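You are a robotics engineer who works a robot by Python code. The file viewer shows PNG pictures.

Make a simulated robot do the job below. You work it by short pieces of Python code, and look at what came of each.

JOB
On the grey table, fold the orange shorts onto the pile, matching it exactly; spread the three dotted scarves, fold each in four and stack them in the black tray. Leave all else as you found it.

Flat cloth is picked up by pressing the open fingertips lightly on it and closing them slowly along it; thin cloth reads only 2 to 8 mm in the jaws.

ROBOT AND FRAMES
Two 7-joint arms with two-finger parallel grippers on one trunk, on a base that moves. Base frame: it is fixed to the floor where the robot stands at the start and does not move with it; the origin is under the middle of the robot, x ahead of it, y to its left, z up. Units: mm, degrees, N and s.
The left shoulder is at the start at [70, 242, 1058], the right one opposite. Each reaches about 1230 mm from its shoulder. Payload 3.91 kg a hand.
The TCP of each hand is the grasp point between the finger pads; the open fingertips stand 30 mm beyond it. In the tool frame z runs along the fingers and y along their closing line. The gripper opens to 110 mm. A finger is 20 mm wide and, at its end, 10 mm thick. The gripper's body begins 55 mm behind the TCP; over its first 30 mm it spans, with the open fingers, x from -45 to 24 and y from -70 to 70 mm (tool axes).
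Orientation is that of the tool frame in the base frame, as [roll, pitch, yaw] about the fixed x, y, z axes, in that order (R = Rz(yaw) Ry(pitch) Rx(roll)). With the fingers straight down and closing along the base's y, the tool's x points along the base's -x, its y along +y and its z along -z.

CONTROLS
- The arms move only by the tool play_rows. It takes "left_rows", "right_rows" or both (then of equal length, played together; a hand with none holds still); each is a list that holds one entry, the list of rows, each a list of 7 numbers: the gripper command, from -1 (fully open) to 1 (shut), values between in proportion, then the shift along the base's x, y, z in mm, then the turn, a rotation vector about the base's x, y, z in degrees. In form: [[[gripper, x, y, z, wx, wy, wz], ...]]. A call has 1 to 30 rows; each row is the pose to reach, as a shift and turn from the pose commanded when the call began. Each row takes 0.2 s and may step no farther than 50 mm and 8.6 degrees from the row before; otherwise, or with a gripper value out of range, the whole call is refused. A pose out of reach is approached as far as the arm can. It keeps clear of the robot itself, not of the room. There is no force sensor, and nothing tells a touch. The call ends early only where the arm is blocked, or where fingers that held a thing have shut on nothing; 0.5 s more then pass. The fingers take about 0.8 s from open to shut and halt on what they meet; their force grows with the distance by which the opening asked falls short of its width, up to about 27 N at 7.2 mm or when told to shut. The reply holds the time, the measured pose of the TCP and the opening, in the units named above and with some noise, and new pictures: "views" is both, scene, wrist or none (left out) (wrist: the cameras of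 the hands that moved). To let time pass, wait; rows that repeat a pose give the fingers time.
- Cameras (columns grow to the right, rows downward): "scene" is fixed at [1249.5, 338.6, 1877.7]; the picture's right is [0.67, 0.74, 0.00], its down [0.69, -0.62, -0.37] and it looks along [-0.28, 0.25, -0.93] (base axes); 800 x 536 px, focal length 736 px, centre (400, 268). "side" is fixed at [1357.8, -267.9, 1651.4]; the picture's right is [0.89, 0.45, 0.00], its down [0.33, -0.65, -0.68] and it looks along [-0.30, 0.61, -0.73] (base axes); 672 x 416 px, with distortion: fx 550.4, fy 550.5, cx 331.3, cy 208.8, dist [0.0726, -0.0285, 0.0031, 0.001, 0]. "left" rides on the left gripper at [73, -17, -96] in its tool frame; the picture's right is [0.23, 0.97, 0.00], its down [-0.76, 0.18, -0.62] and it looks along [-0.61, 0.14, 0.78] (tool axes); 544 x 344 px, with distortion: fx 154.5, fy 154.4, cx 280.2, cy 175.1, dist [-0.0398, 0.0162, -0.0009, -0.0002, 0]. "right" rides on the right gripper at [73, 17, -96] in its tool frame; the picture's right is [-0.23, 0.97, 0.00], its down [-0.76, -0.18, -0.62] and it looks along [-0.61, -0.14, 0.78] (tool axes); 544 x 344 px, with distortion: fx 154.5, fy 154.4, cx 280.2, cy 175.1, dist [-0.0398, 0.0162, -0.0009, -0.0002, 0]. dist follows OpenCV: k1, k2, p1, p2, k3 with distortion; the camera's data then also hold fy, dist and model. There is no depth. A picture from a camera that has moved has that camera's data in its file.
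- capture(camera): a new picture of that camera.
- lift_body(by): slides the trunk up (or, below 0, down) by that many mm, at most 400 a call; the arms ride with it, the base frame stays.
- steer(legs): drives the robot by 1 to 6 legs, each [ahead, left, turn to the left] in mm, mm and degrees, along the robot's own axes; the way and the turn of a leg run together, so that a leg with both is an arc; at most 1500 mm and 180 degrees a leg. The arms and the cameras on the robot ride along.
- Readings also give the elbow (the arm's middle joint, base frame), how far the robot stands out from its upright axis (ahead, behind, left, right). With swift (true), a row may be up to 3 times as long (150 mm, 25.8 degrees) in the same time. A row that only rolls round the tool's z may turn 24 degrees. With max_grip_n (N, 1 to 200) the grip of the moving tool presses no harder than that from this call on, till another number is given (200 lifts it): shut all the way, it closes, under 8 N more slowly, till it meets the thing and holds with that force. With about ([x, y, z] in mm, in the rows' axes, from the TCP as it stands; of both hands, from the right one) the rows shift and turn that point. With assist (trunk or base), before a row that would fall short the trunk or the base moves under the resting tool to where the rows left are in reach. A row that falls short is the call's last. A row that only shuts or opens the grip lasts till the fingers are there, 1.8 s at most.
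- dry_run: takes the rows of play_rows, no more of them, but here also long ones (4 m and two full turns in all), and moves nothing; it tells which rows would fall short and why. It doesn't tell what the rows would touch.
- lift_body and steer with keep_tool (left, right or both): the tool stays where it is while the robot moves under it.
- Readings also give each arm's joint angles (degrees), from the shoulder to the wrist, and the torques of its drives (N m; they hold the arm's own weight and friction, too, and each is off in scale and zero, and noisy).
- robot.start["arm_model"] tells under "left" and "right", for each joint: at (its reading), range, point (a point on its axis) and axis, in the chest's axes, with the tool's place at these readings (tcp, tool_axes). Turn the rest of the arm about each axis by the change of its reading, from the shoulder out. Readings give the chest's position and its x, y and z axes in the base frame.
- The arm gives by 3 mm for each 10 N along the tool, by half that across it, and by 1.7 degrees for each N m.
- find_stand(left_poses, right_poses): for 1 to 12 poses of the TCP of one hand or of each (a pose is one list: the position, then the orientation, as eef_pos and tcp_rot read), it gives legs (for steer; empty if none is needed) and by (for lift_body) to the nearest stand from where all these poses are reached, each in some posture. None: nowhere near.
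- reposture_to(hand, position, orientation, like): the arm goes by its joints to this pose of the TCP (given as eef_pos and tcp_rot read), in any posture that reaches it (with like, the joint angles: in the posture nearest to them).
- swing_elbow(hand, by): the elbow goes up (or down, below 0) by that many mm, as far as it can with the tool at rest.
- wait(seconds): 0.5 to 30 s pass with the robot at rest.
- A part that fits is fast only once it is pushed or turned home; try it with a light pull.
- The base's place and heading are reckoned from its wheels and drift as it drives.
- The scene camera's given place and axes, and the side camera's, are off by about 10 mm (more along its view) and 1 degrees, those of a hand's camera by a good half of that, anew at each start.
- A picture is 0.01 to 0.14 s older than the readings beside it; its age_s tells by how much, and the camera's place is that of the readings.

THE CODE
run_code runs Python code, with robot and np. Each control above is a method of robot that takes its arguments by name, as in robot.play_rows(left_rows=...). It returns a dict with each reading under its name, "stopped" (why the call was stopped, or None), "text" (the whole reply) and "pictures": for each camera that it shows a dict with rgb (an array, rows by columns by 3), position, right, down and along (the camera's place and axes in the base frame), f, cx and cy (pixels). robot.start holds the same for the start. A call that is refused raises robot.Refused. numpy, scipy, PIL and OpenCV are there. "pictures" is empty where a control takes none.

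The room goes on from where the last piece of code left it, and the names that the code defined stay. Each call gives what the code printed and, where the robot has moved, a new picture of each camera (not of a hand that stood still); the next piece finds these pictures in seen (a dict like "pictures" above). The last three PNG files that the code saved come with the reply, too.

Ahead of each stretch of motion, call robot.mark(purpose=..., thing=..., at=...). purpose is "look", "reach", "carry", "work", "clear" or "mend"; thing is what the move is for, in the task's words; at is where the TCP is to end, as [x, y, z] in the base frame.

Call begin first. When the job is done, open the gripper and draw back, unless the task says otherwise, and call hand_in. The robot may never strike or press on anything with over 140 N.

Request:
begin()

```text
The code runs in /workdir/runs/start0.
clock: 0.0
left_eef_pos: [499.6, 476.7, 989.4]
left_tcp_rot: [180.0, 0.0, -179.9]
left_grip_width: 110.0
left_joint angles: [9.7, 103.4, 0.0, 131.5, 106.0, -88.3, 40.3]
left_joint torques: [13.51, 38.52, 16.98, -4.58, -0.1, -0.11, 0.05]
left_elbow: [86.0, 769.0, 1188.0]
right_eef_pos: [883.8, -73.9, 930.4]
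right_tcp_rot: [-179.9, 0.0, -180.0]
right_grip_width: 110.0
right_joint angles: [88.8, 27.9, -80.6, 83.7, 87.6, -98.4, 55.5]
right_joint torques: [54.12, 2.13, 17.26, 0.34, -0.02, 0.82, 0.3]
right_elbow: [565.0, -463.0, 1054.0]
trunk travel left (down, up): [-503.0, 437.0]
robot x, y, heading: [0.2, 2.1, 0.2]
stands out: [940.0, 270.0, 870.0, 550.0]
chest position: [8.7, 3.0, 1057.1]
chest axes: [[1.0, -0.0002, -0.0082], [0.0002, 1.0, -0.0029], [0.0082, 0.0029, 1.0]]
at 0 s; pictures: scene, right, left, side
```

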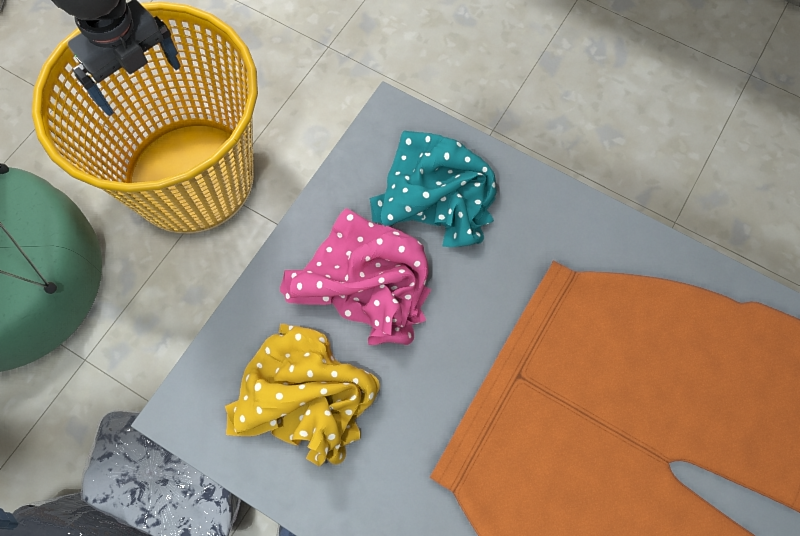

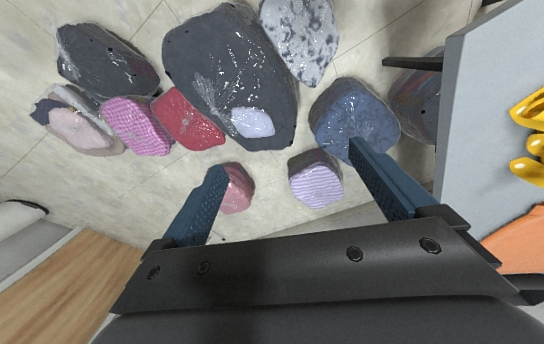

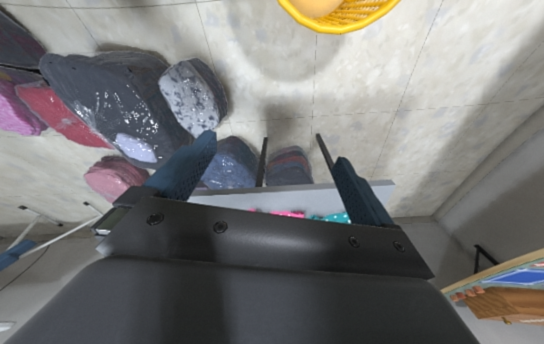

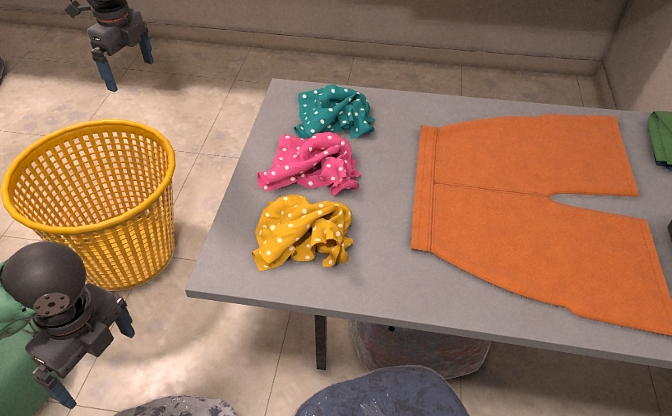

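```python
import json, os
s=robot.start
print(s.keys())
for k,v in s.items():
    if k not in('pictures','text'):
        print(k, v)
for k,p in s['pictures'].items():
    print(k,{a:b for a,b in p.items() if a!='rgb'})
print(os.getcwd(), os.listdir('.'))
print([m for m in dir(robot) if not m.startswith('_')])
```

```text
dict_keys(['stopped', 'text', 'clock', 'left_eef_pos', 'left_tcp_rot', 'left_grip_width', 'left_joint angles', 'left_joint torques', 'left_elbow', 'right_eef_pos', 'right_tcp_rot', 'right_grip_width', 'right_joint angles', 'right_joint torques', 'right_elbow', 'trunk travel left (down, up)', 'robot x, y, heading', 'stands out', 'chest position', 'chest axes', 'pictures', 'arm_model'])
stopped None
clock 0.0
left_eef_pos [499.6, 476.7, 989.4]
left_tcp_rot [180.0, 0.0, -179.9]
left_grip_width 110.0
left_joint angles [9.7, 103.4, 0.0, 131.5, 106.0, -88.3, 40.3]
left_joint torques [13.51, 38.52, 16.98, -4.58, -0.1, -0.11, 0.05]
left_elbow [86.0, 769.0, 1188.0]
right_eef_pos [883.8, -73.9, 930.4]
right_tcp_rot [-179.9, 0.0, -180.0]
right_grip_width 110.0
right_joint angles [88.8, 27.9, -80.6, 83.7, 87.6, -98.4, 55.5]
right_joint torques [54.12, 2.13, 17.26, 0.34, -0.02, 0.82, 0.3]
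right_elbow [565.0, -463.0, 1054.0]
trunk travel left (down, up) [-503.0, 437.0]
robot x, y, heading [0.2, 2.1, 0.2]
stands out [940.0, 270.0, 870.0, 550.0]
chest position [8.7, 3.0, 1057.1]
chest axes [[1.0, -0.0002, -0.0082], [0.0002, 1.0, -0.0029], [0.0082, 0.0029, 1.0]]
arm_model {'left': {'at': [9.73, 103.41, -0.02, 131.55, 106.03, -88.26, 40.32], 'range': [[-66.0, 170.0], [-23.0, 147.0], [-147.0, 147.0], [2.0, 144.0], [-164.0, 164.0], [-115.0, 115.0], [-172.0, 172.0]], 'point': [[61.3, 152.8, 1.7], [61.3, 239.5, 1.9], [54.6, 397.2, 39.4], [75.6, 765.2, 133.4], [220.7, 689.1, 140.8], [480.0, 470.2, 133.7], [480.9, 470.4, 78.7]], 'axis': [[0.0, -1.0, -0.0029], [0.9842, -0.0005, 0.1771], [0.0411, -0.9721, -0.231], [0.1719, 0.2347, -0.9568], [-0.7639, 0.645, 0.021], [-0.6453, -0.7638, -0.0147], [-0.0166, -0.0052, 0.9998]], 'slides': [False, False, False, False, False, False, False], 'tcp': [483.2, 471.1, -56.3], 'tool_axes': [[-0.9999, -0.002, -0.0166], [-0.0021, 1.0, 0.0052], [0.0166, 0.0052, -0.9998]]}, 'right': {'at': [88.82, 27.88, -80.56, 83.72, 87.64, -98.38, 55.51], 'range': [[-66.0, 170.0], [-23.0, 147.0], [-147.0, 147.0], [2.0, 144.0], [-164.0, 164.0], [-115.0, 115.0], [-172.0, 172.0]], 'point': [[61.3, -158.9, 0.8], [61.3, -245.5, 0.5], [204.7, -321.4, -1.5], [556.5, -466.0, -0.2], [676.2, -356.6, 24.1], [865.4, -79.9, 77.9], [866.3, -79.7, 22.9]], 'axis': [[0.0, -1.0, -0.0029], [-0.0124, 0.0029, -0.9999], [0.8839, -0.4676, -0.0123], [-0.0644, -0.1479, 0.9869], [0.5572, 0.8151, 0.1585], [0.8245, -0.5657, 0.0108], [0.0162, 0.0045, -0.9999]], 'slides': [False, False, False, False, False, False, False], 'tcp': [868.4, -79.1, -112.1], 'tool_axes': [[-0.9999, -0.0008, -0.0162], [-0.0008, 1.0, 0.0045], [0.0162, 0.0045, -0.9999]]}}
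scene {'position': array([1249.5,  338.6, 1877.7]), 'right': array([0.6705, 0.7419, 0.    ]), 'down': array([ 0.6887, -0.6223, -0.372 ]), 'along': array([-0.276 ,  0.2494, -0.9282]), 'f': 736.3, 'cx': 400.0, 'cy': 268.0, 'age_s': 0.071}
right {'position': array([ 811. ,  -56.7, 1026. ]), 'right': array([2.262e-01, 9.741e-01, 3.000e-04]), 'down': array([ 0.7617, -0.1771,  0.6233]), 'along': array([ 0.6072, -0.1408, -0.7819]), 'f': 154.5, 'cx': 280.2, 'cy': 175.1, 'fy': 154.4, 'dist': array([-0.0398,  0.0162, -0.0009, -0.0002,  0.    ]), 'model': 'radial', 'age_s': 0.075}
left {'position': array([ 427.3,  460.2, 1085.4]), 'right': array([-2.297e-01,  9.732e-01,  6.000e-04]), 'down': array([0.7607, 0.1791, 0.6239]), 'along': array([ 0.6071,  0.1438, -0.7815]), 'f': 154.5, 'cx': 280.2, 'cy': 175.1, 'fy': 154.4, 'dist': array([-0.0398,  0.0162, -0.0009, -0.0002,  0.    ]), 'model': 'radial', 'age_s': 0.098}
side {'position': array([1357.8, -267.9, 1651.4]), 'right': array([0.8947, 0.4466, 0.    ]), 'down': array([ 0.3263, -0.6537, -0.6828]), 'along': array([-0.3049,  0.6109, -0.7306]), 'f': 550.4, 'cx': 331.3, 'cy': 208.8, 'fy': 550.5, 'dist': array([ 0.0726, -0.0285,  0.0031,  0.001 ,  0.    ]), 'model': 'radial', 'age_s': 0.095}
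/workdir/runs/start0 ['now.json', '.link', '.new', '.mark', '.shown', 'printed.txt', 'pics']
['Refused', 'start']
at 0 s; pictures: none, as the robot has not moved
```

```python
import cv2
from PIL import Image
from scipy.spatial.transform import Rotation as Rot
np.set_printoptions(precision=1,suppress=True,linewidth=160)
print(os.listdir('pics'))
def Kof(p): return np.array([[p['f'],0,p['cx']],[0,p.get('fy',p['f']),p['cy']],[0,0,1.]])
def Rof(p): return np.array([p['right'],p['down'],p['along']],float)
def ray(p,uv):
    uv=np.array(uv,float).reshape(-1,1,2)
    d=np.array(p.get('dist',np.zeros(5)),float)
    n=cv2.undistortPointsIter(uv,Kof(p),d,None,None,(cv2.TERM_CRITERIA_COUNT|cv2.TERM_CRITERIA_EPS,100,1e-9)).reshape(-1,2)
    r=np.c_[n,np.ones(len(n))]@Rof(p)
    return r/np.linalg.norm(r,axis=1,keepdims=True)
def onz(p,uv,z):
    r=ray(p,uv); o=np.array(p['position'],float)
    t=(z-o[2])/r[:,2]
    out=o+r*t[:,None]
    return out[0] if np.ndim(uv)==1 else out
def proj(p,X):
    X=np.array(X,float).reshape(-1,3)
    c=(X-np.array(p['position']))@Rof(p).T
    d=np.array(p.get('dist',np.zeros(5)),float)
    uv,_=cv2.projectPoints(c,np.zeros(3),np.zeros(3),Kof(p),d)
    return uv.reshape(-1,2)
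def tri(obs):
    A=np.zeros((3,3));b=np.zeros(3)
    for p,uv in obs:
        r=ray(p,uv)[0];M=np.eye(3)-np.outer(r,r);A+=M;b+=M@np.array(p['position'])
    X=np.linalg.solve(A,b)
    e=[np.linalg.norm(np.cross(X-np.array(p['position']),ray(p,uv)[0])) for p,uv in obs]
    return X,np.array(e)
def save(img,name,scale=1,crop=None):
    if isinstance(img,dict): img=img['rgb']
    im=np.array(img,np.uint8)
    if crop: im=im[crop[1]:crop[3],crop[0]:crop[2]]
    if scale!=1: im=cv2.resize(im,None,fx=scale,fy=scale,interpolation=cv2.INTER_CUBIC)
    Image.fromarray(im).save(name)
P0=s['pictures']
sc,sd=P0['scene'],P0['side']
for a,b in [((382,82),(272,78)),((131,426),(186,291)),((554,261),(421,125)),((431,477),(411,248)),((669,463),(549,197))]:
    print(tri([(sc,a),(sd,b)]))
save(sc,'a.png',2);save(sd,'b.png',2.2);save(P0['right'],'c.png',2.5)
```

```text
['001_scene.png', '001_right.png', '000_scene.png', '000_left.json', '001_right.json', '000_left.png', '000_scene.json', '001_side.png', '001_side.json', '000_right.png', '001_left.png', '001_left.json', '000_side.json', '001_scene.json', '000_right.json', '000_side.png']
(array([615.3, 858.8, 758. ]), array([7.7, 7.7]))
(array([828.1, 163.5, 748.4]), array([3.3, 3.3]))
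(array([1072.9,  826.3,  776. ]), array([7.2, 7.2]))
(array([1188.6,  449.7,  763.6]), array([4.7, 4.7]))
(array([1409. ,  722.9,  765.8]), array([4.4, 4.4]))
at 0 s; pictures: a.png, b.png, c.png
```

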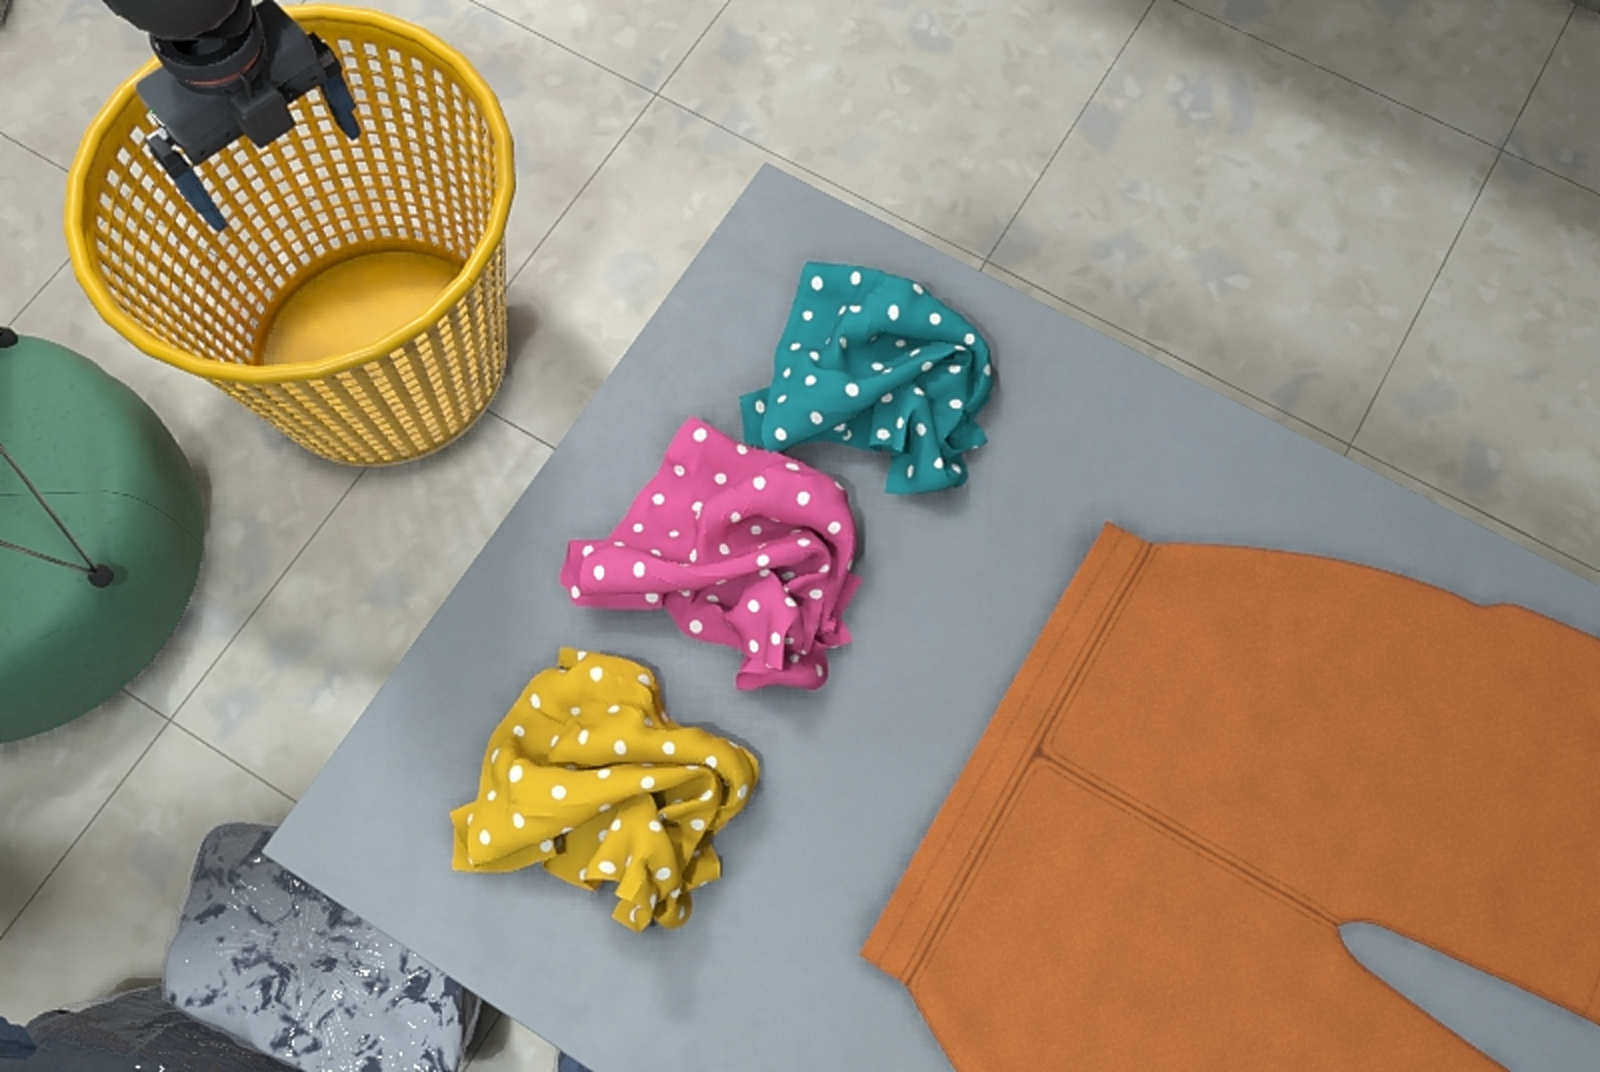

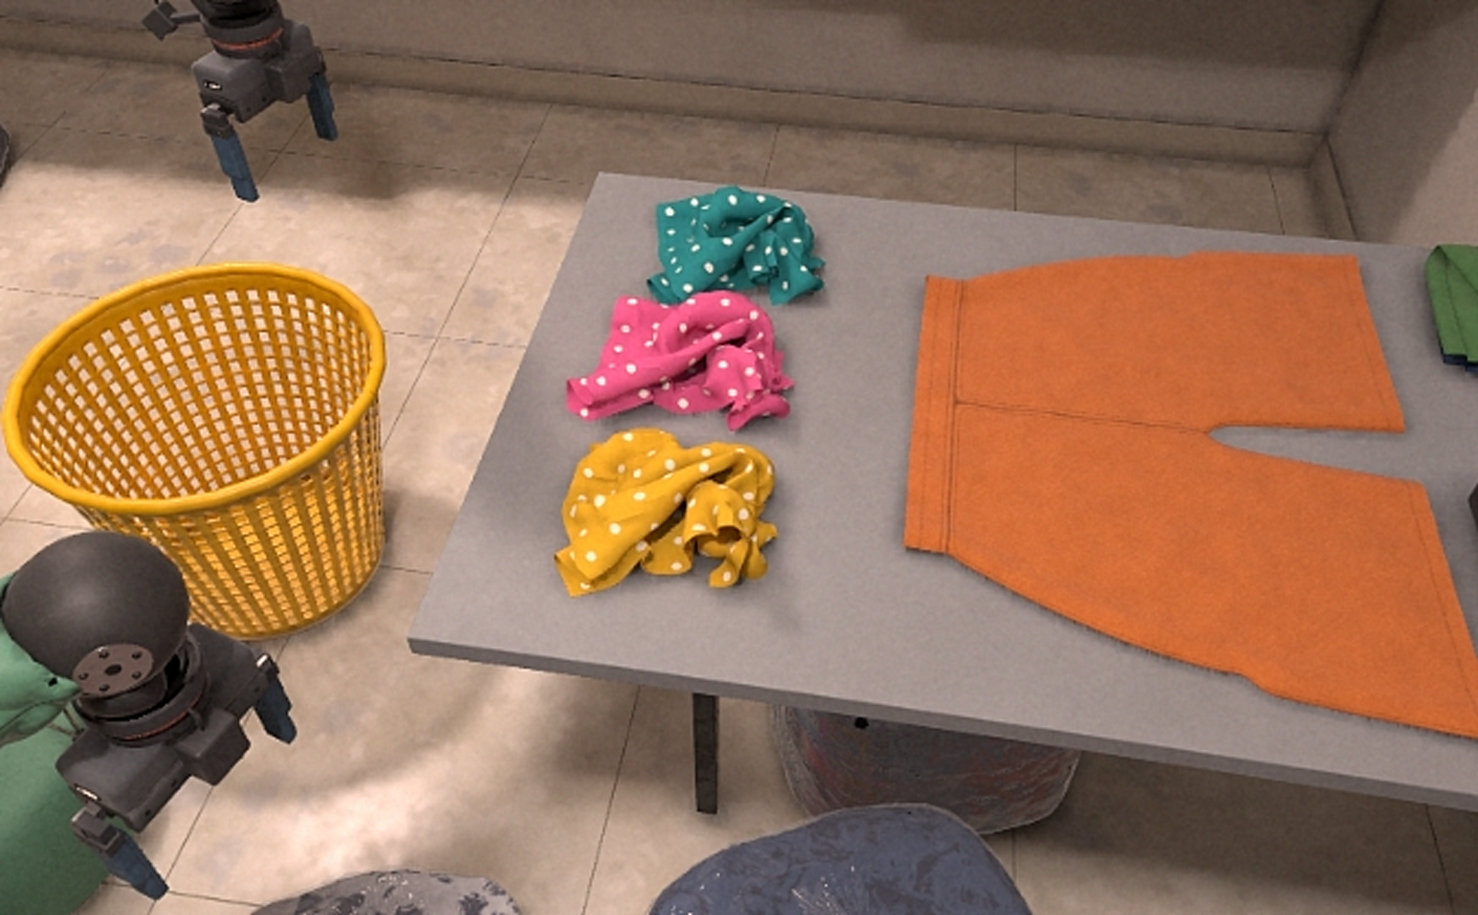

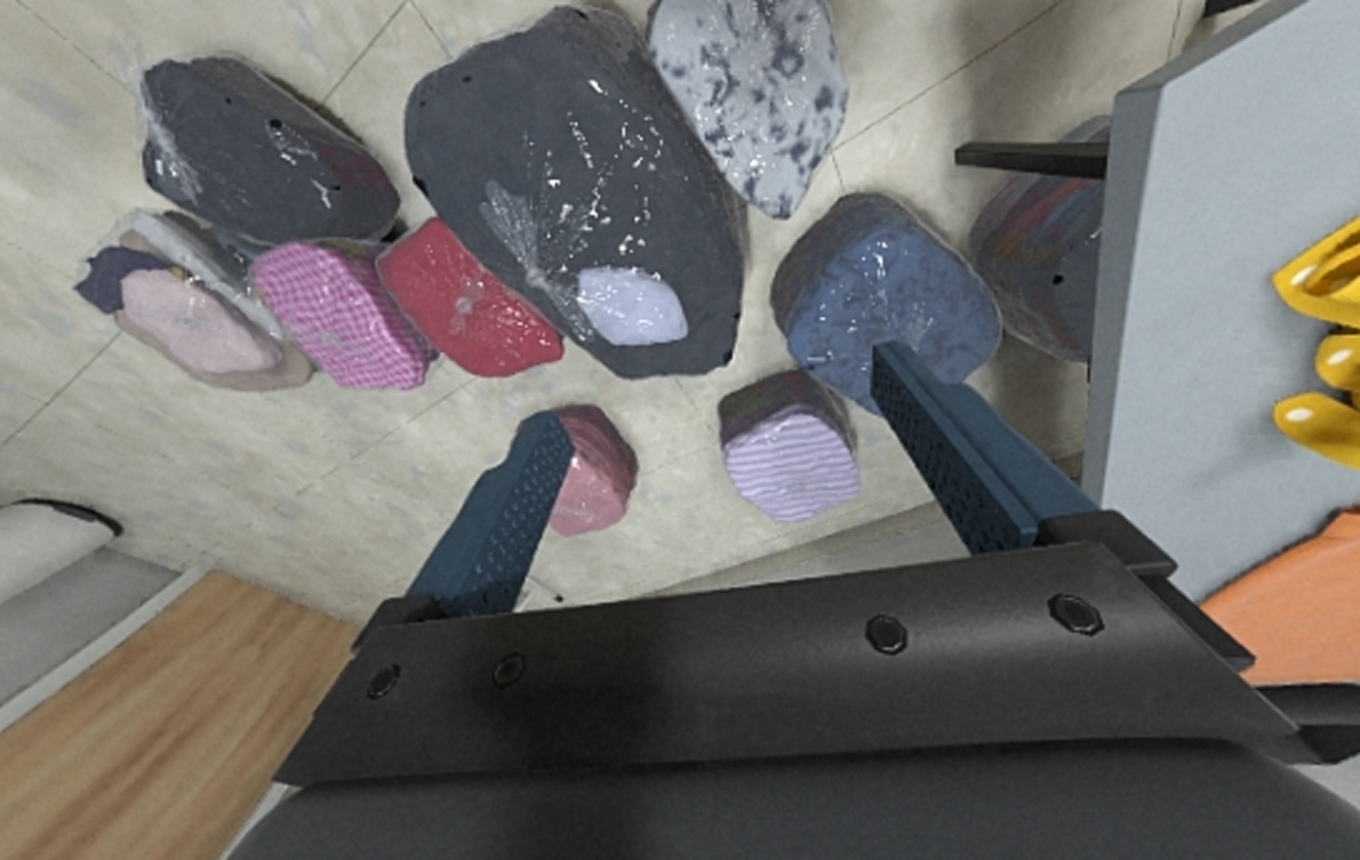

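```python
th=np.radians(17.0)
O=np.array([828,163.]);U=np.array([np.cos(th),np.sin(th)]);V=np.array([-np.sin(th),np.cos(th)])
def T2B(u,v,z): 
    q=O+u*U+v*V; return np.array([q[0],q[1],z])
def B2T(X):
    X=np.array(X,float); d=X[...,:2]-O
    return np.stack([d@U,d@V,X[...,2]],-1)
def ortho(p,z,u0,u1,v0,v1,res=2.0,grid=100):
    us=np.arange(u0,u1,res);vs=np.arange(v1,v0,-res)
    uu,vv=np.meshgrid(us,vs)
    X=np.stack([O[0]+uu*U[0]+vv*V[0],O[1]+uu*U[1]+vv*V[1],np.full_like(uu,z,dtype=float)],-1).reshape(-1,3)
    c=(X-np.array(p['position']))@Rof(p).T
    x=c[:,0]/c[:,2];y=c[:,1]/c[:,2];r2=x*x+y*y
    k=np.array(p.get('dist',np.zeros(5)),float)
    rad=1+k[0]*r2+k[1]*r2**2+k[4]*r2**3
    xd=x*rad+2*k[2]*x*y+k[3]*(r2+2*x*x);yd=y*rad+k[2]*(r2+2*y*y)+2*k[3]*x*y
    mx=(xd*p['f']+p['cx']);my=(yd*p.get('fy',p['f'])+p['cy'])
    bad=(c[:,2]<=0)|(r2>(1.0 if p['f']>300 else 6))
    mx[bad]=-10;my[bad]=-10
    im=cv2.remap(np.array(p['rgb'],np.uint8),mx.reshape(uu.shape).astype(np.float32),my.reshape(uu.shape).astype(np.float32),cv2.INTER_CUBIC)
    im=np.ascontiguousarray(im)
    if grid:
        ov=im.copy()
        for u in np.arange(np.ceil(u0/grid)*grid,u1,grid):
            x=int(round((u-u0)/res));cv2.line(ov,(x,0),(x,im.shape[0]),(255,255,255),1)
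        for v in np.arange(np.ceil(v0/grid)*grid,v1,grid):
            y=int(round((v1-v)/res));cv2.line(ov,(0,y),(im.shape[1],y),(255,255,255),1)
        im=cv2.addWeighted(im,0.75,ov,0.25,0)
        for u in np.arange(np.ceil(u0/grid)*grid,u1,grid):
            x=int(round((u-u0)/res));cv2.putText(im,str(int(u)),(x+2,12),0,0.4,(255,255,0),1)
        for v in np.arange(np.ceil(v0/grid)*grid,v1,grid):
            y=int(round((v1-v)/res));cv2.putText(im,str(int(v)),(2,y-2),0,0.4,(255,255,0),1)
    return im
save(np.vstack([ortho(sd,755,-200,1500,-100,850,2),ortho(sc,755,-200,1500,-100,850,2)]),'a.png')
save(np.hstack([ortho(sd,0,-1800,1800,-1200,2600,5,250),ortho(sc,0,-1800,1800,-1200,2600,5,250)]),'b.png')
save(np.hstack([ortho(P0['left'],0,-1800,1800,-1800,2600,5,250),ortho(P0['right'],0,-1800,1800,-1800,2600,5,250)]),'c.png')
print(B2T([0,0,0]))
```

```text
[-839.5   86.2    0. ]
at 0 s; pictures: a.png, b.png, c.png
```

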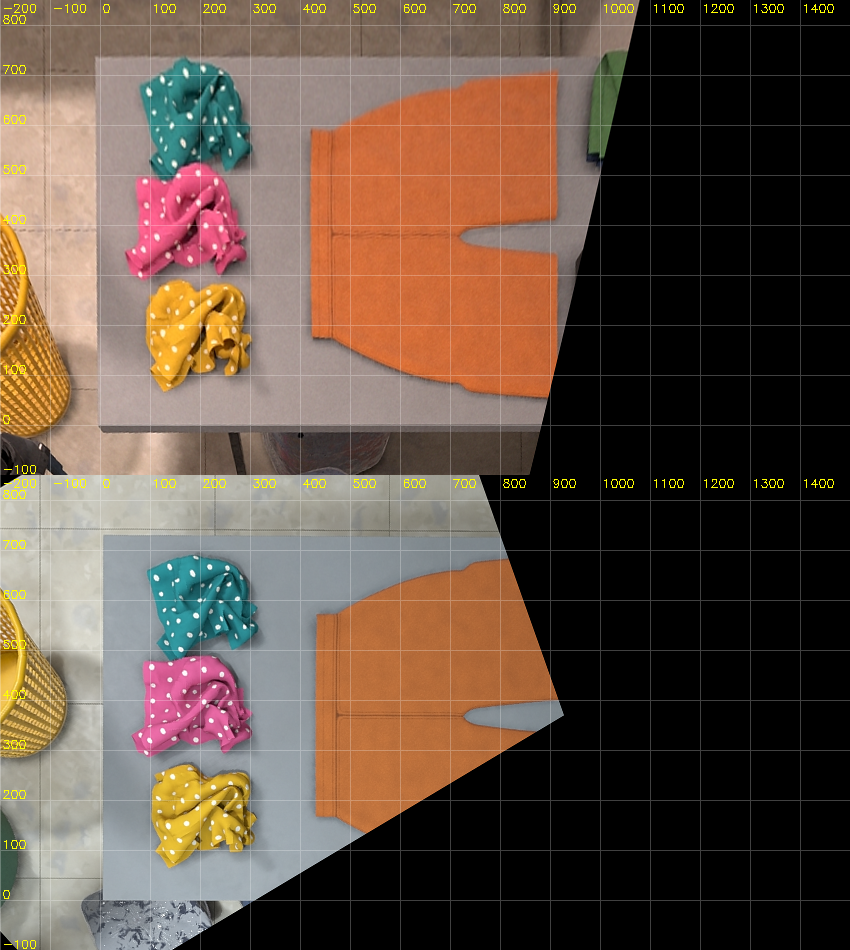

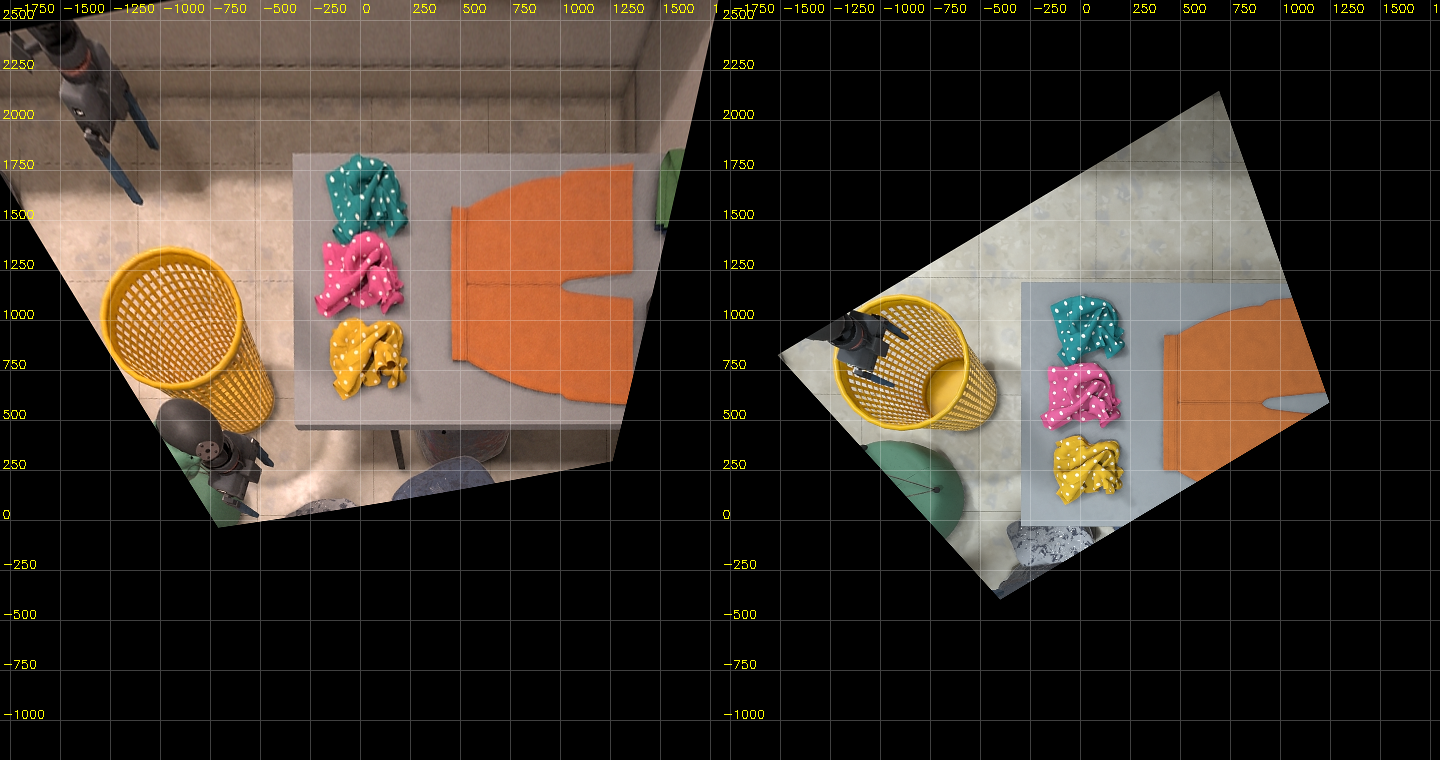

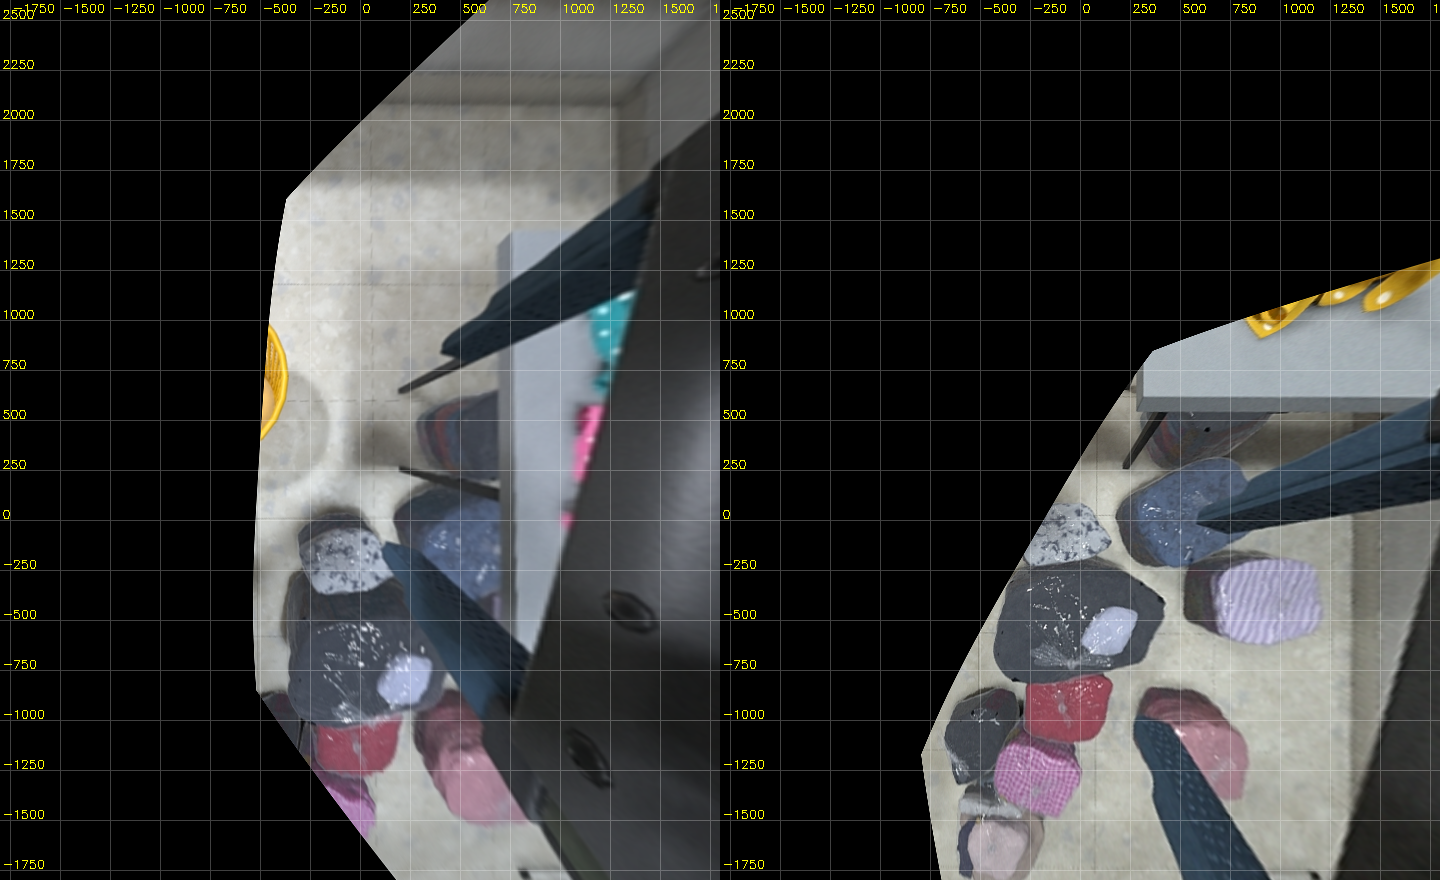

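```python
save(np.ascontiguousarray(P0['left']['rgb'][::-1,::-1]),'a.png',2.6)
save(np.ascontiguousarray(P0['right']['rgb'][::-1,::-1]),'b.png',2.6)
save(sd,'c.png',5,(0,0,260,200))
# basket rim fit
rim_sc=[(34,105),(50,62),(85,30),(170,4),(215,16),(245,45),(257,85),(247,125),(215,165),(170,185),(125,191),(80,177),(50,148)]
rim_sd=[(2,192),(15,160),(50,134),(90,122),(125,120),(160,132),(175,155),(168,180),(140,205),(100,225),(60,233),(20,222)]
def circ(Q):
    A=np.c_[2*Q[:,:2],np.ones(len(Q))];w=np.linalg.lstsq(A,(Q[:,:2]**2).sum(1),rcond=None)[0]
    return w[:2],np.sqrt(w[2]+w[0]**2+w[1]**2)
for z in (400,450,500,550,600):
    print(z,circ(B2T(onz(sc,rim_sc,z))),circ(B2T(onz(sd,rim_sd,z))))
```

```text
400 (array([-599.3,  631.8]), np.float64(263.1659499201028)) (array([-624.1,  631.1]), np.float64(265.8832635453417))
450 (array([-563.7,  612. ]), np.float64(254.2613701704865)) (array([-584. ,  583.2]), np.float64(255.2598312476998))
500 (array([-528. ,  592.1]), np.float64(245.3567904208727)) (array([-543.8,  535.3]), np.float64(244.6363989500597))
550 (array([-492.4,  572.2]), np.float64(236.4522106712582)) (array([-503.7,  487.5]), np.float64(234.0129666524194))
600 (array([-456.7,  552.4]), np.float64(227.54763092164407)) (array([-463.5,  439.6]), np.float64(223.3895343547782))
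at 0 s; pictures: a.png, b.png, c.png
```

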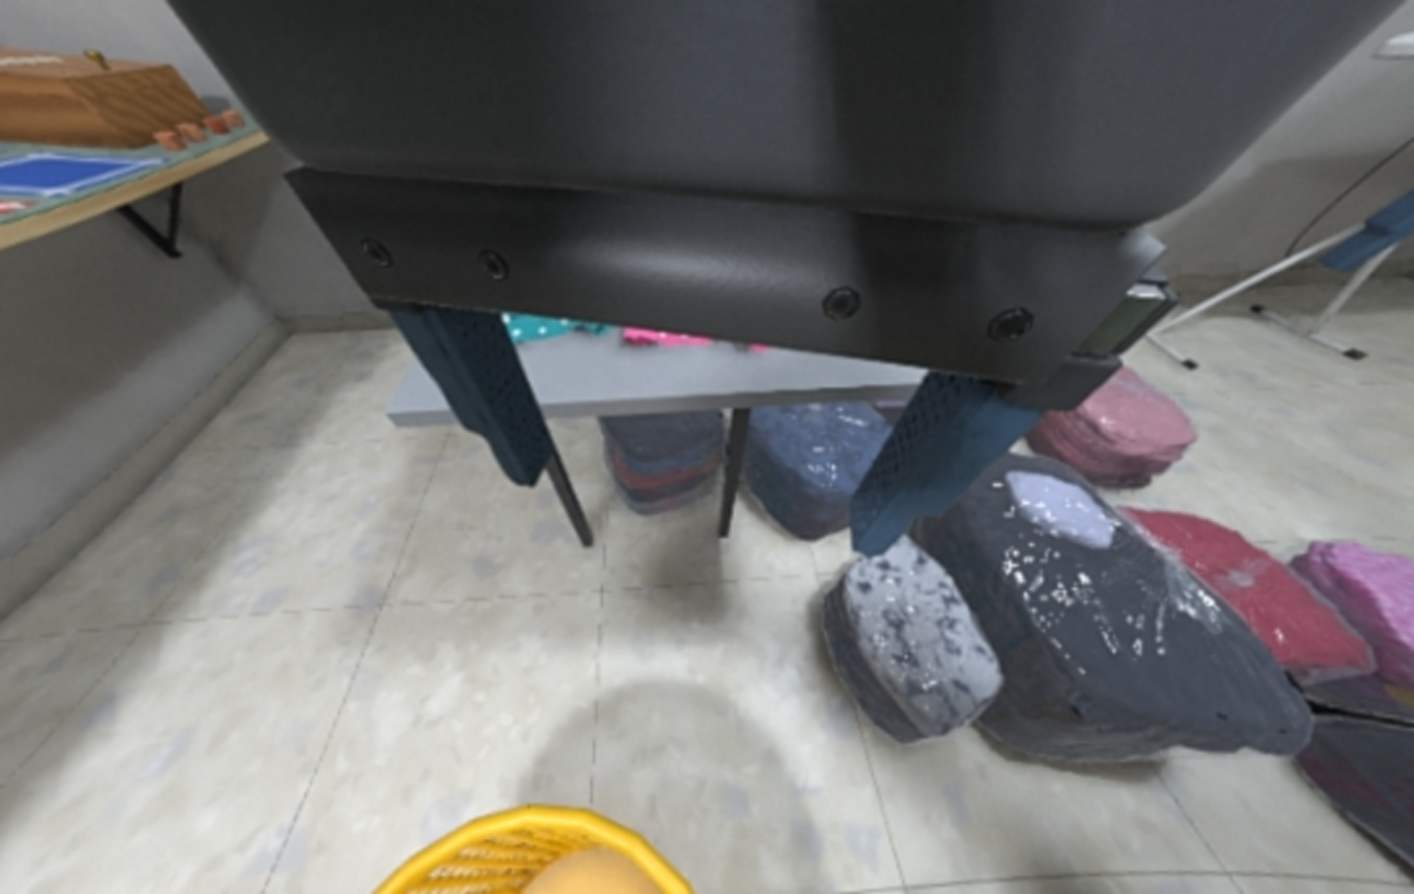

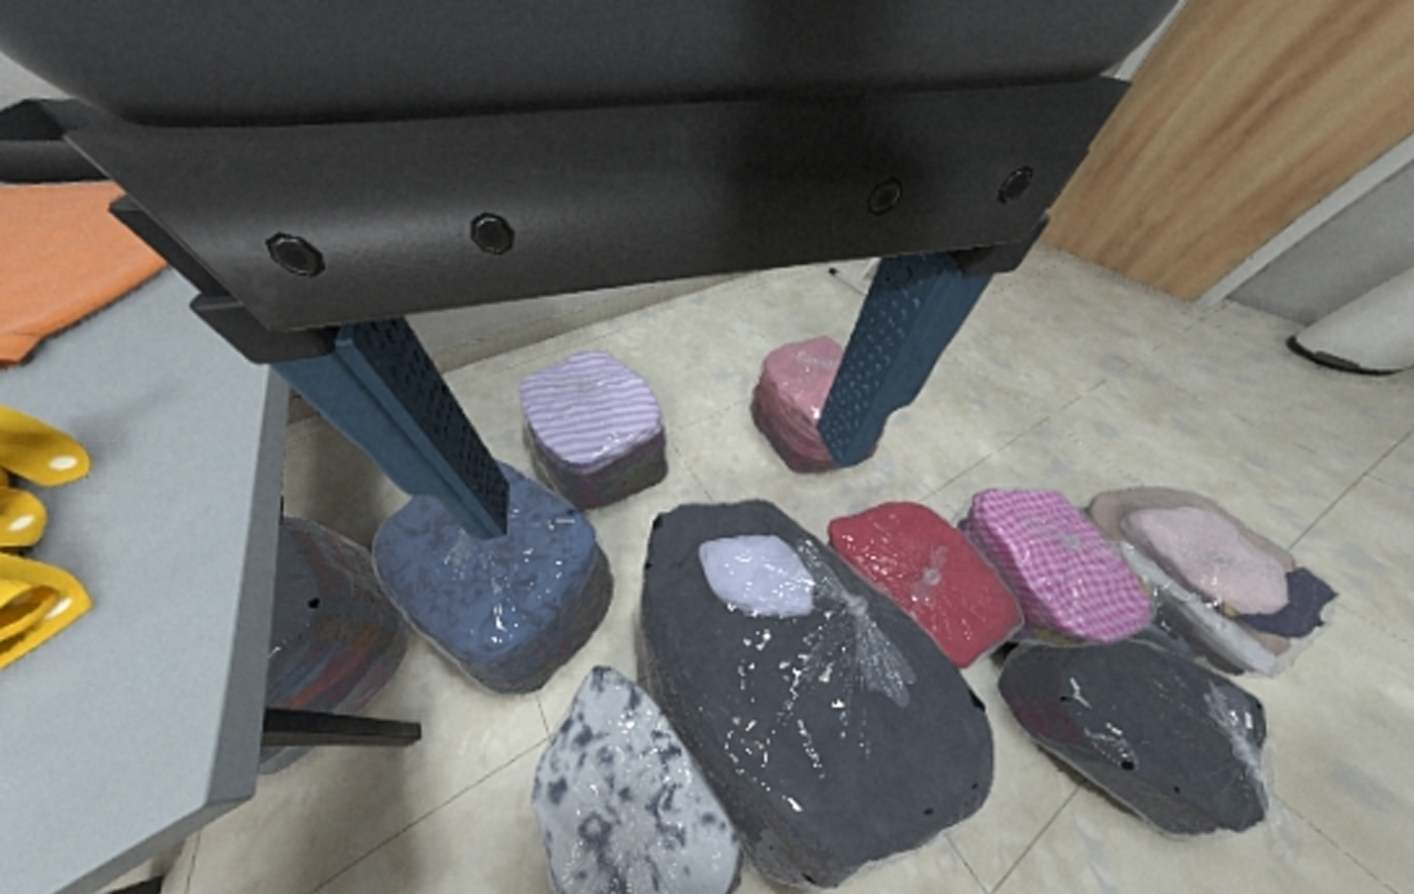

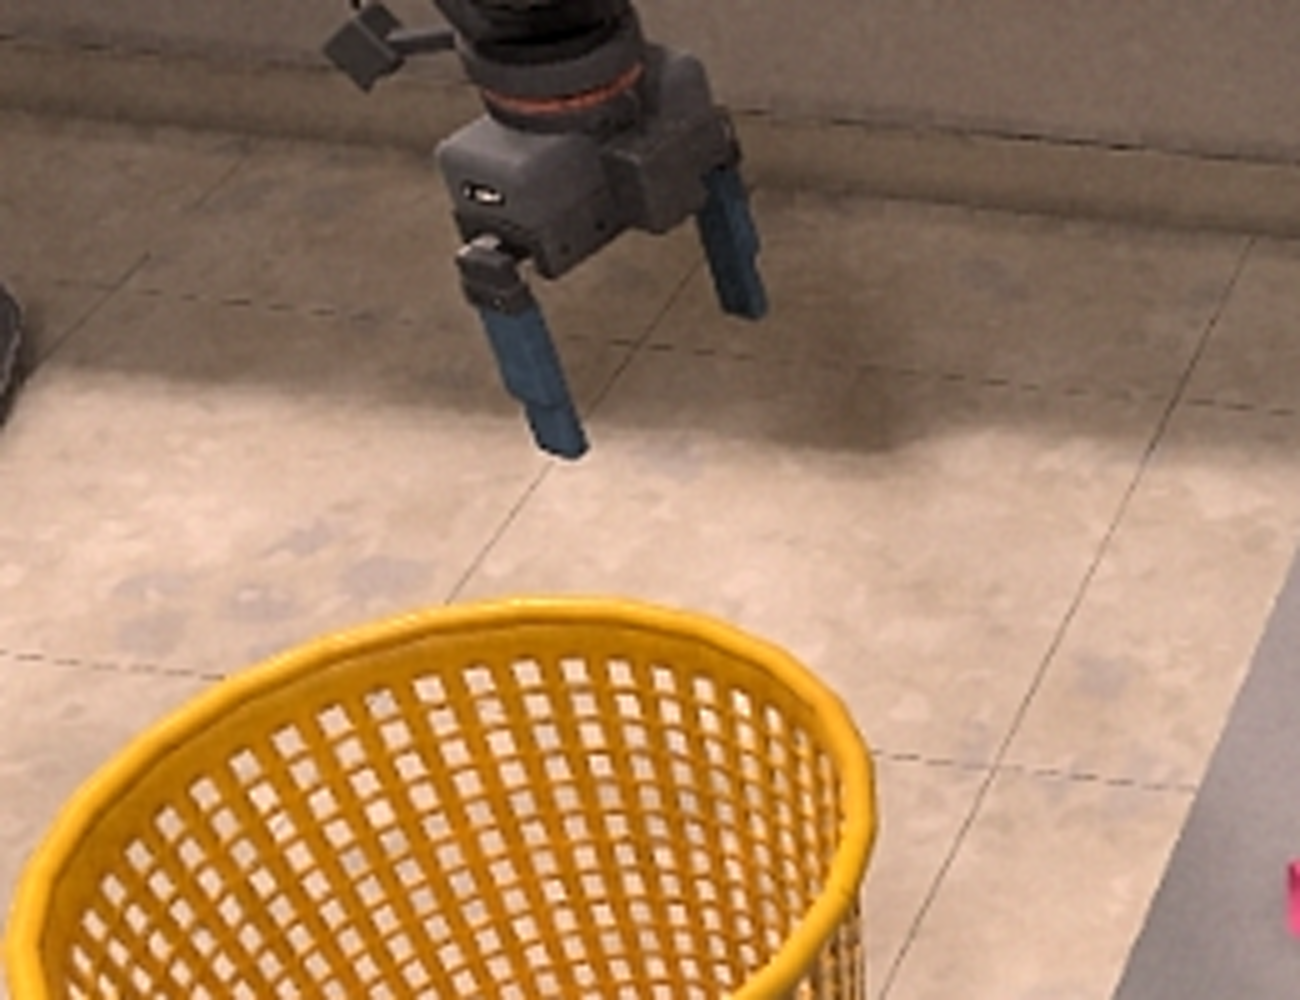

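```python
H=('left','right')
last=dict(robot.start)
cmd={h:dict(p=np.array(last[h+'_eef_pos'],float),R=Rot.from_euler('xyz',last[h+'_tcp_rot'],degrees=True),g=-1.0) for h in H}
def upd(r):
    global last
    last=r
    return r
def sync(hs=H):
    for h in hs:
        cmd[h]['p']=np.array(last[h+'_eef_pos'],float);cmd[h]['R']=Rot.from_euler('xyz',last[h+'_tcp_rot'],degrees=True)
def Rdown(yaw_t,tilt=0,side=0):
    # camera looks toward table-frame heading yaw_t; tilt>0: fingertips lean forward (away from camera side)
    R0=Rot.from_euler('xyz',[180,0,180],degrees=True)
    return Rot.from_euler('z',yaw_t+np.degrees(th),degrees=True)*Rot.from_euler('y',-tilt,degrees=True)*Rot.from_euler('x',side,degrees=True)*R0
def gw(w): return float(np.clip(1-2*w/110.,-1,1))
def show(r=None):
    r=r or last
    print('stopped:',r.get('stopped'),'clock',r.get('clock'),'base',B2T(list(r['robot x, y, heading'][:2])+[0])[:2],round(r['robot x, y, heading'][2]-np.degrees(th),1),'out',r['stands out'],'chest z',r['chest position'][2])
    for h in H:
        print(' ',h,'T',B2T(r[h+'_eef_pos']),'rot',r[h+'_tcp_rot'],'w',r[h+'_grip_width'],'elbowT',B2T(r[h+'_elbow']),'j',r[h+'_joint angles'],'err',np.array(r[h+'_eef_pos'])-cmd[h]['p'])
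def torows(h,seq):
    c=cmd[h]
    return [[float(g)]+[float(x) for x in (p-c['p'])]+[float(x) for x in (R*c['R'].inv()).as_rotvec(degrees=True)] for p,R,g in seq]
seq=[(cmd['left']['p'],Rot.from_euler('z',a,degrees=True)*cmd['left']['R'],-1) for a in np.linspace(0,110,7)[1:]]
r=robot.dry_run(left_rows=[torows('left',seq)])
print(r.keys());print(r['text'])
```

```text
dict_keys(['stopped', 'text', 'every row is in reach', 'pictures'])
every row is in reach
at 0 s; pictures: scene, side
```

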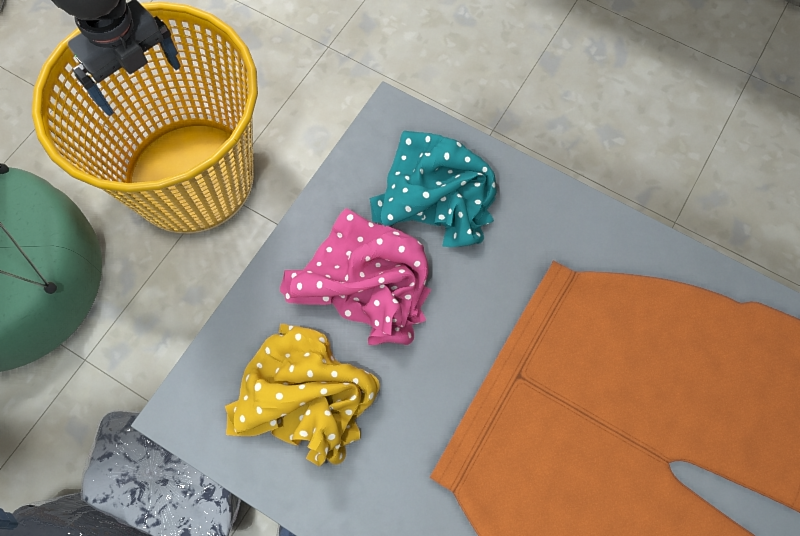

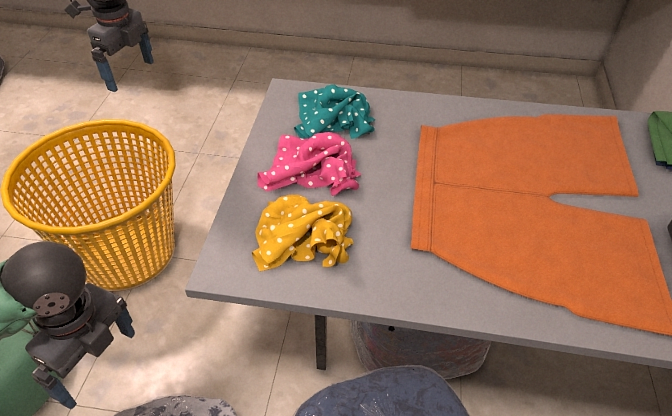

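```python
from scipy.spatial.transform import Slerp
from scipy.ndimage import gaussian_filter1d
def plan(ways,step=45,astep=8.0,rnd=0,ease=True):
    """ways: {hand:[(p,R,g),...]} same length, base frame; None entries keep the last value"""
    W={}
    for h,w in ways.items():
        cur=(cmd[h]['p'],cmd[h]['R'],cmd[h]['g']);L=[cur]
        for p,R,g in w:
            cur=(cur[0] if p is None else np.array(p,float),cur[1] if R is None else R,cur[2] if g is None else g);L.append(cur)
        W[h]=L
    n=len(next(iter(W.values())))
    steps=np.broadcast_to(step,(n-1,))
    cost=[max(max(np.linalg.norm(L[i+1][0]-L[i][0])/steps[i],np.degrees((L[i+1][1]*L[i][1].inv()).magnitude())/astep,1e-3) for L in W.values()) for i in range(n-1)]
    S=np.r_[0,np.cumsum(cost)];tot=S[-1]
    N=int(np.ceil(tot+(1.0 if ease and tot>1.5 else 0)-1e-6));N=max(N,1)
    v=np.ones(N)
    if ease and N>2: v[0]=0.55;v[-1]=0.45
    ss=np.cumsum(v)/v.sum()*tot;ss[-1]=tot
    out={}
    for h,L in W.items():
        Pp=np.array([a[0] for a in L]);G=np.array([a[2] for a in L])
        sl=Slerp(S,Rot.concatenate([a[1] for a in L]))
        sd_=np.linspace(0,tot,600);D=np.stack([np.interp(sd_,S,Pp[:,k]) for k in range(3)],1)
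        if rnd>0:
            sg=rnd/tot*600;pad=min(int(4*sg)+1,598)
            E=np.vstack([2*D[0]-D[pad:0:-1],D,2*D[-1]-D[-2:-pad-2:-1]])
            D=gaussian_filter1d(E,sg,axis=0,mode='nearest')[pad:-pad];D[0]=Pp[0];D[-1]=Pp[-1]
        out[h]=[(np.array([np.interp(x,sd_,D[:,k]) for k in range(3)]),sl(min(x,tot)),float(np.interp(x,S,G))) for x in ss]
    return out
def play(seqs,views='none',**kw):
    n=len(next(iter(seqs.values())));i=0;r=None
    nch=int(np.ceil(n/30));size=int(np.ceil(n/nch))
    while i<n:
        ch={h:q[i:i+size] for h,q in seqs.items()};i+=size
        a={h+'_rows':[torows(h,q)] for h,q in ch.items()}
        if views!='none' and i>=n: a['views']=views
        r=upd(robot.play_rows(**a,**kw))
        if r['stopped']:
            print('STOPPED',r['stopped']);sync(list(ch))
            for h,q in ch.items(): cmd[h]['g']=q[-1][2]
            return r
        for h,q in ch.items(): cmd[h].update(p=q[-1][0].copy(),R=q[-1][1],g=q[-1][2])
    return r
def dry(seqs):
    n=len(next(iter(seqs.values())));idx=np.unique(np.linspace(0,n-1,min(n,30)).round().astype(int))
    r=robot.dry_run(**{h+'_rows':[torows(h,[q[i] for i in idx])] for h,q in seqs.items()})
    print('dry:',r['text']);return r.get('every row is in reach') is not None or 'every row is in reach' in r['text']
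def cat(*ps):
    return {h:sum([p[h] for p in ps],[]) for h in ps[0]}
robot.mark(purpose='look',thing='floor behind the laundry basket, on the way round the grey table',at=[499.6,476.7,989.4])
q=plan({'left':[(None,Rot.from_euler('z',105,degrees=True)*cmd['left']['R'],None)]},astep=20)
r=play(q,views='wrist');show()
pl=r['pictures']['left']
save(np.ascontiguousarray(pl['rgb'][::-1,::-1]),'a.png',2.4)
save(ortho(pl,0,-3000,1000,-1200,2600,5,250),'b.png')
```

```text
stopped: None clock 2.6 base [-838.7   88.2] -16.8 out [940.0, 270.0, 820.0, 550.0] chest z 1057.1
  left T [-224.6  396.3  991.4] rot [-179.9, -0.1, -75.0] w 110.0 elbowT [-560.5  755.9 1311. ] j [8.2, 118.0, -6.4, 131.7, 112.7, -73.6, 140.0] err [-2.3 -0.4  2. ]
  right T [ -16.  -242.9  930.2] rot [-179.9, -0.1, -180.0] w 110.0 elbowT [-434.5 -521.8 1054. ] j [88.8, 27.8, -80.6, 83.7, 87.6, -98.4, 55.5] err [-0.1 -0.1 -0.2]
at 3 s; pictures: scene, left, side, a.png, b.png
```

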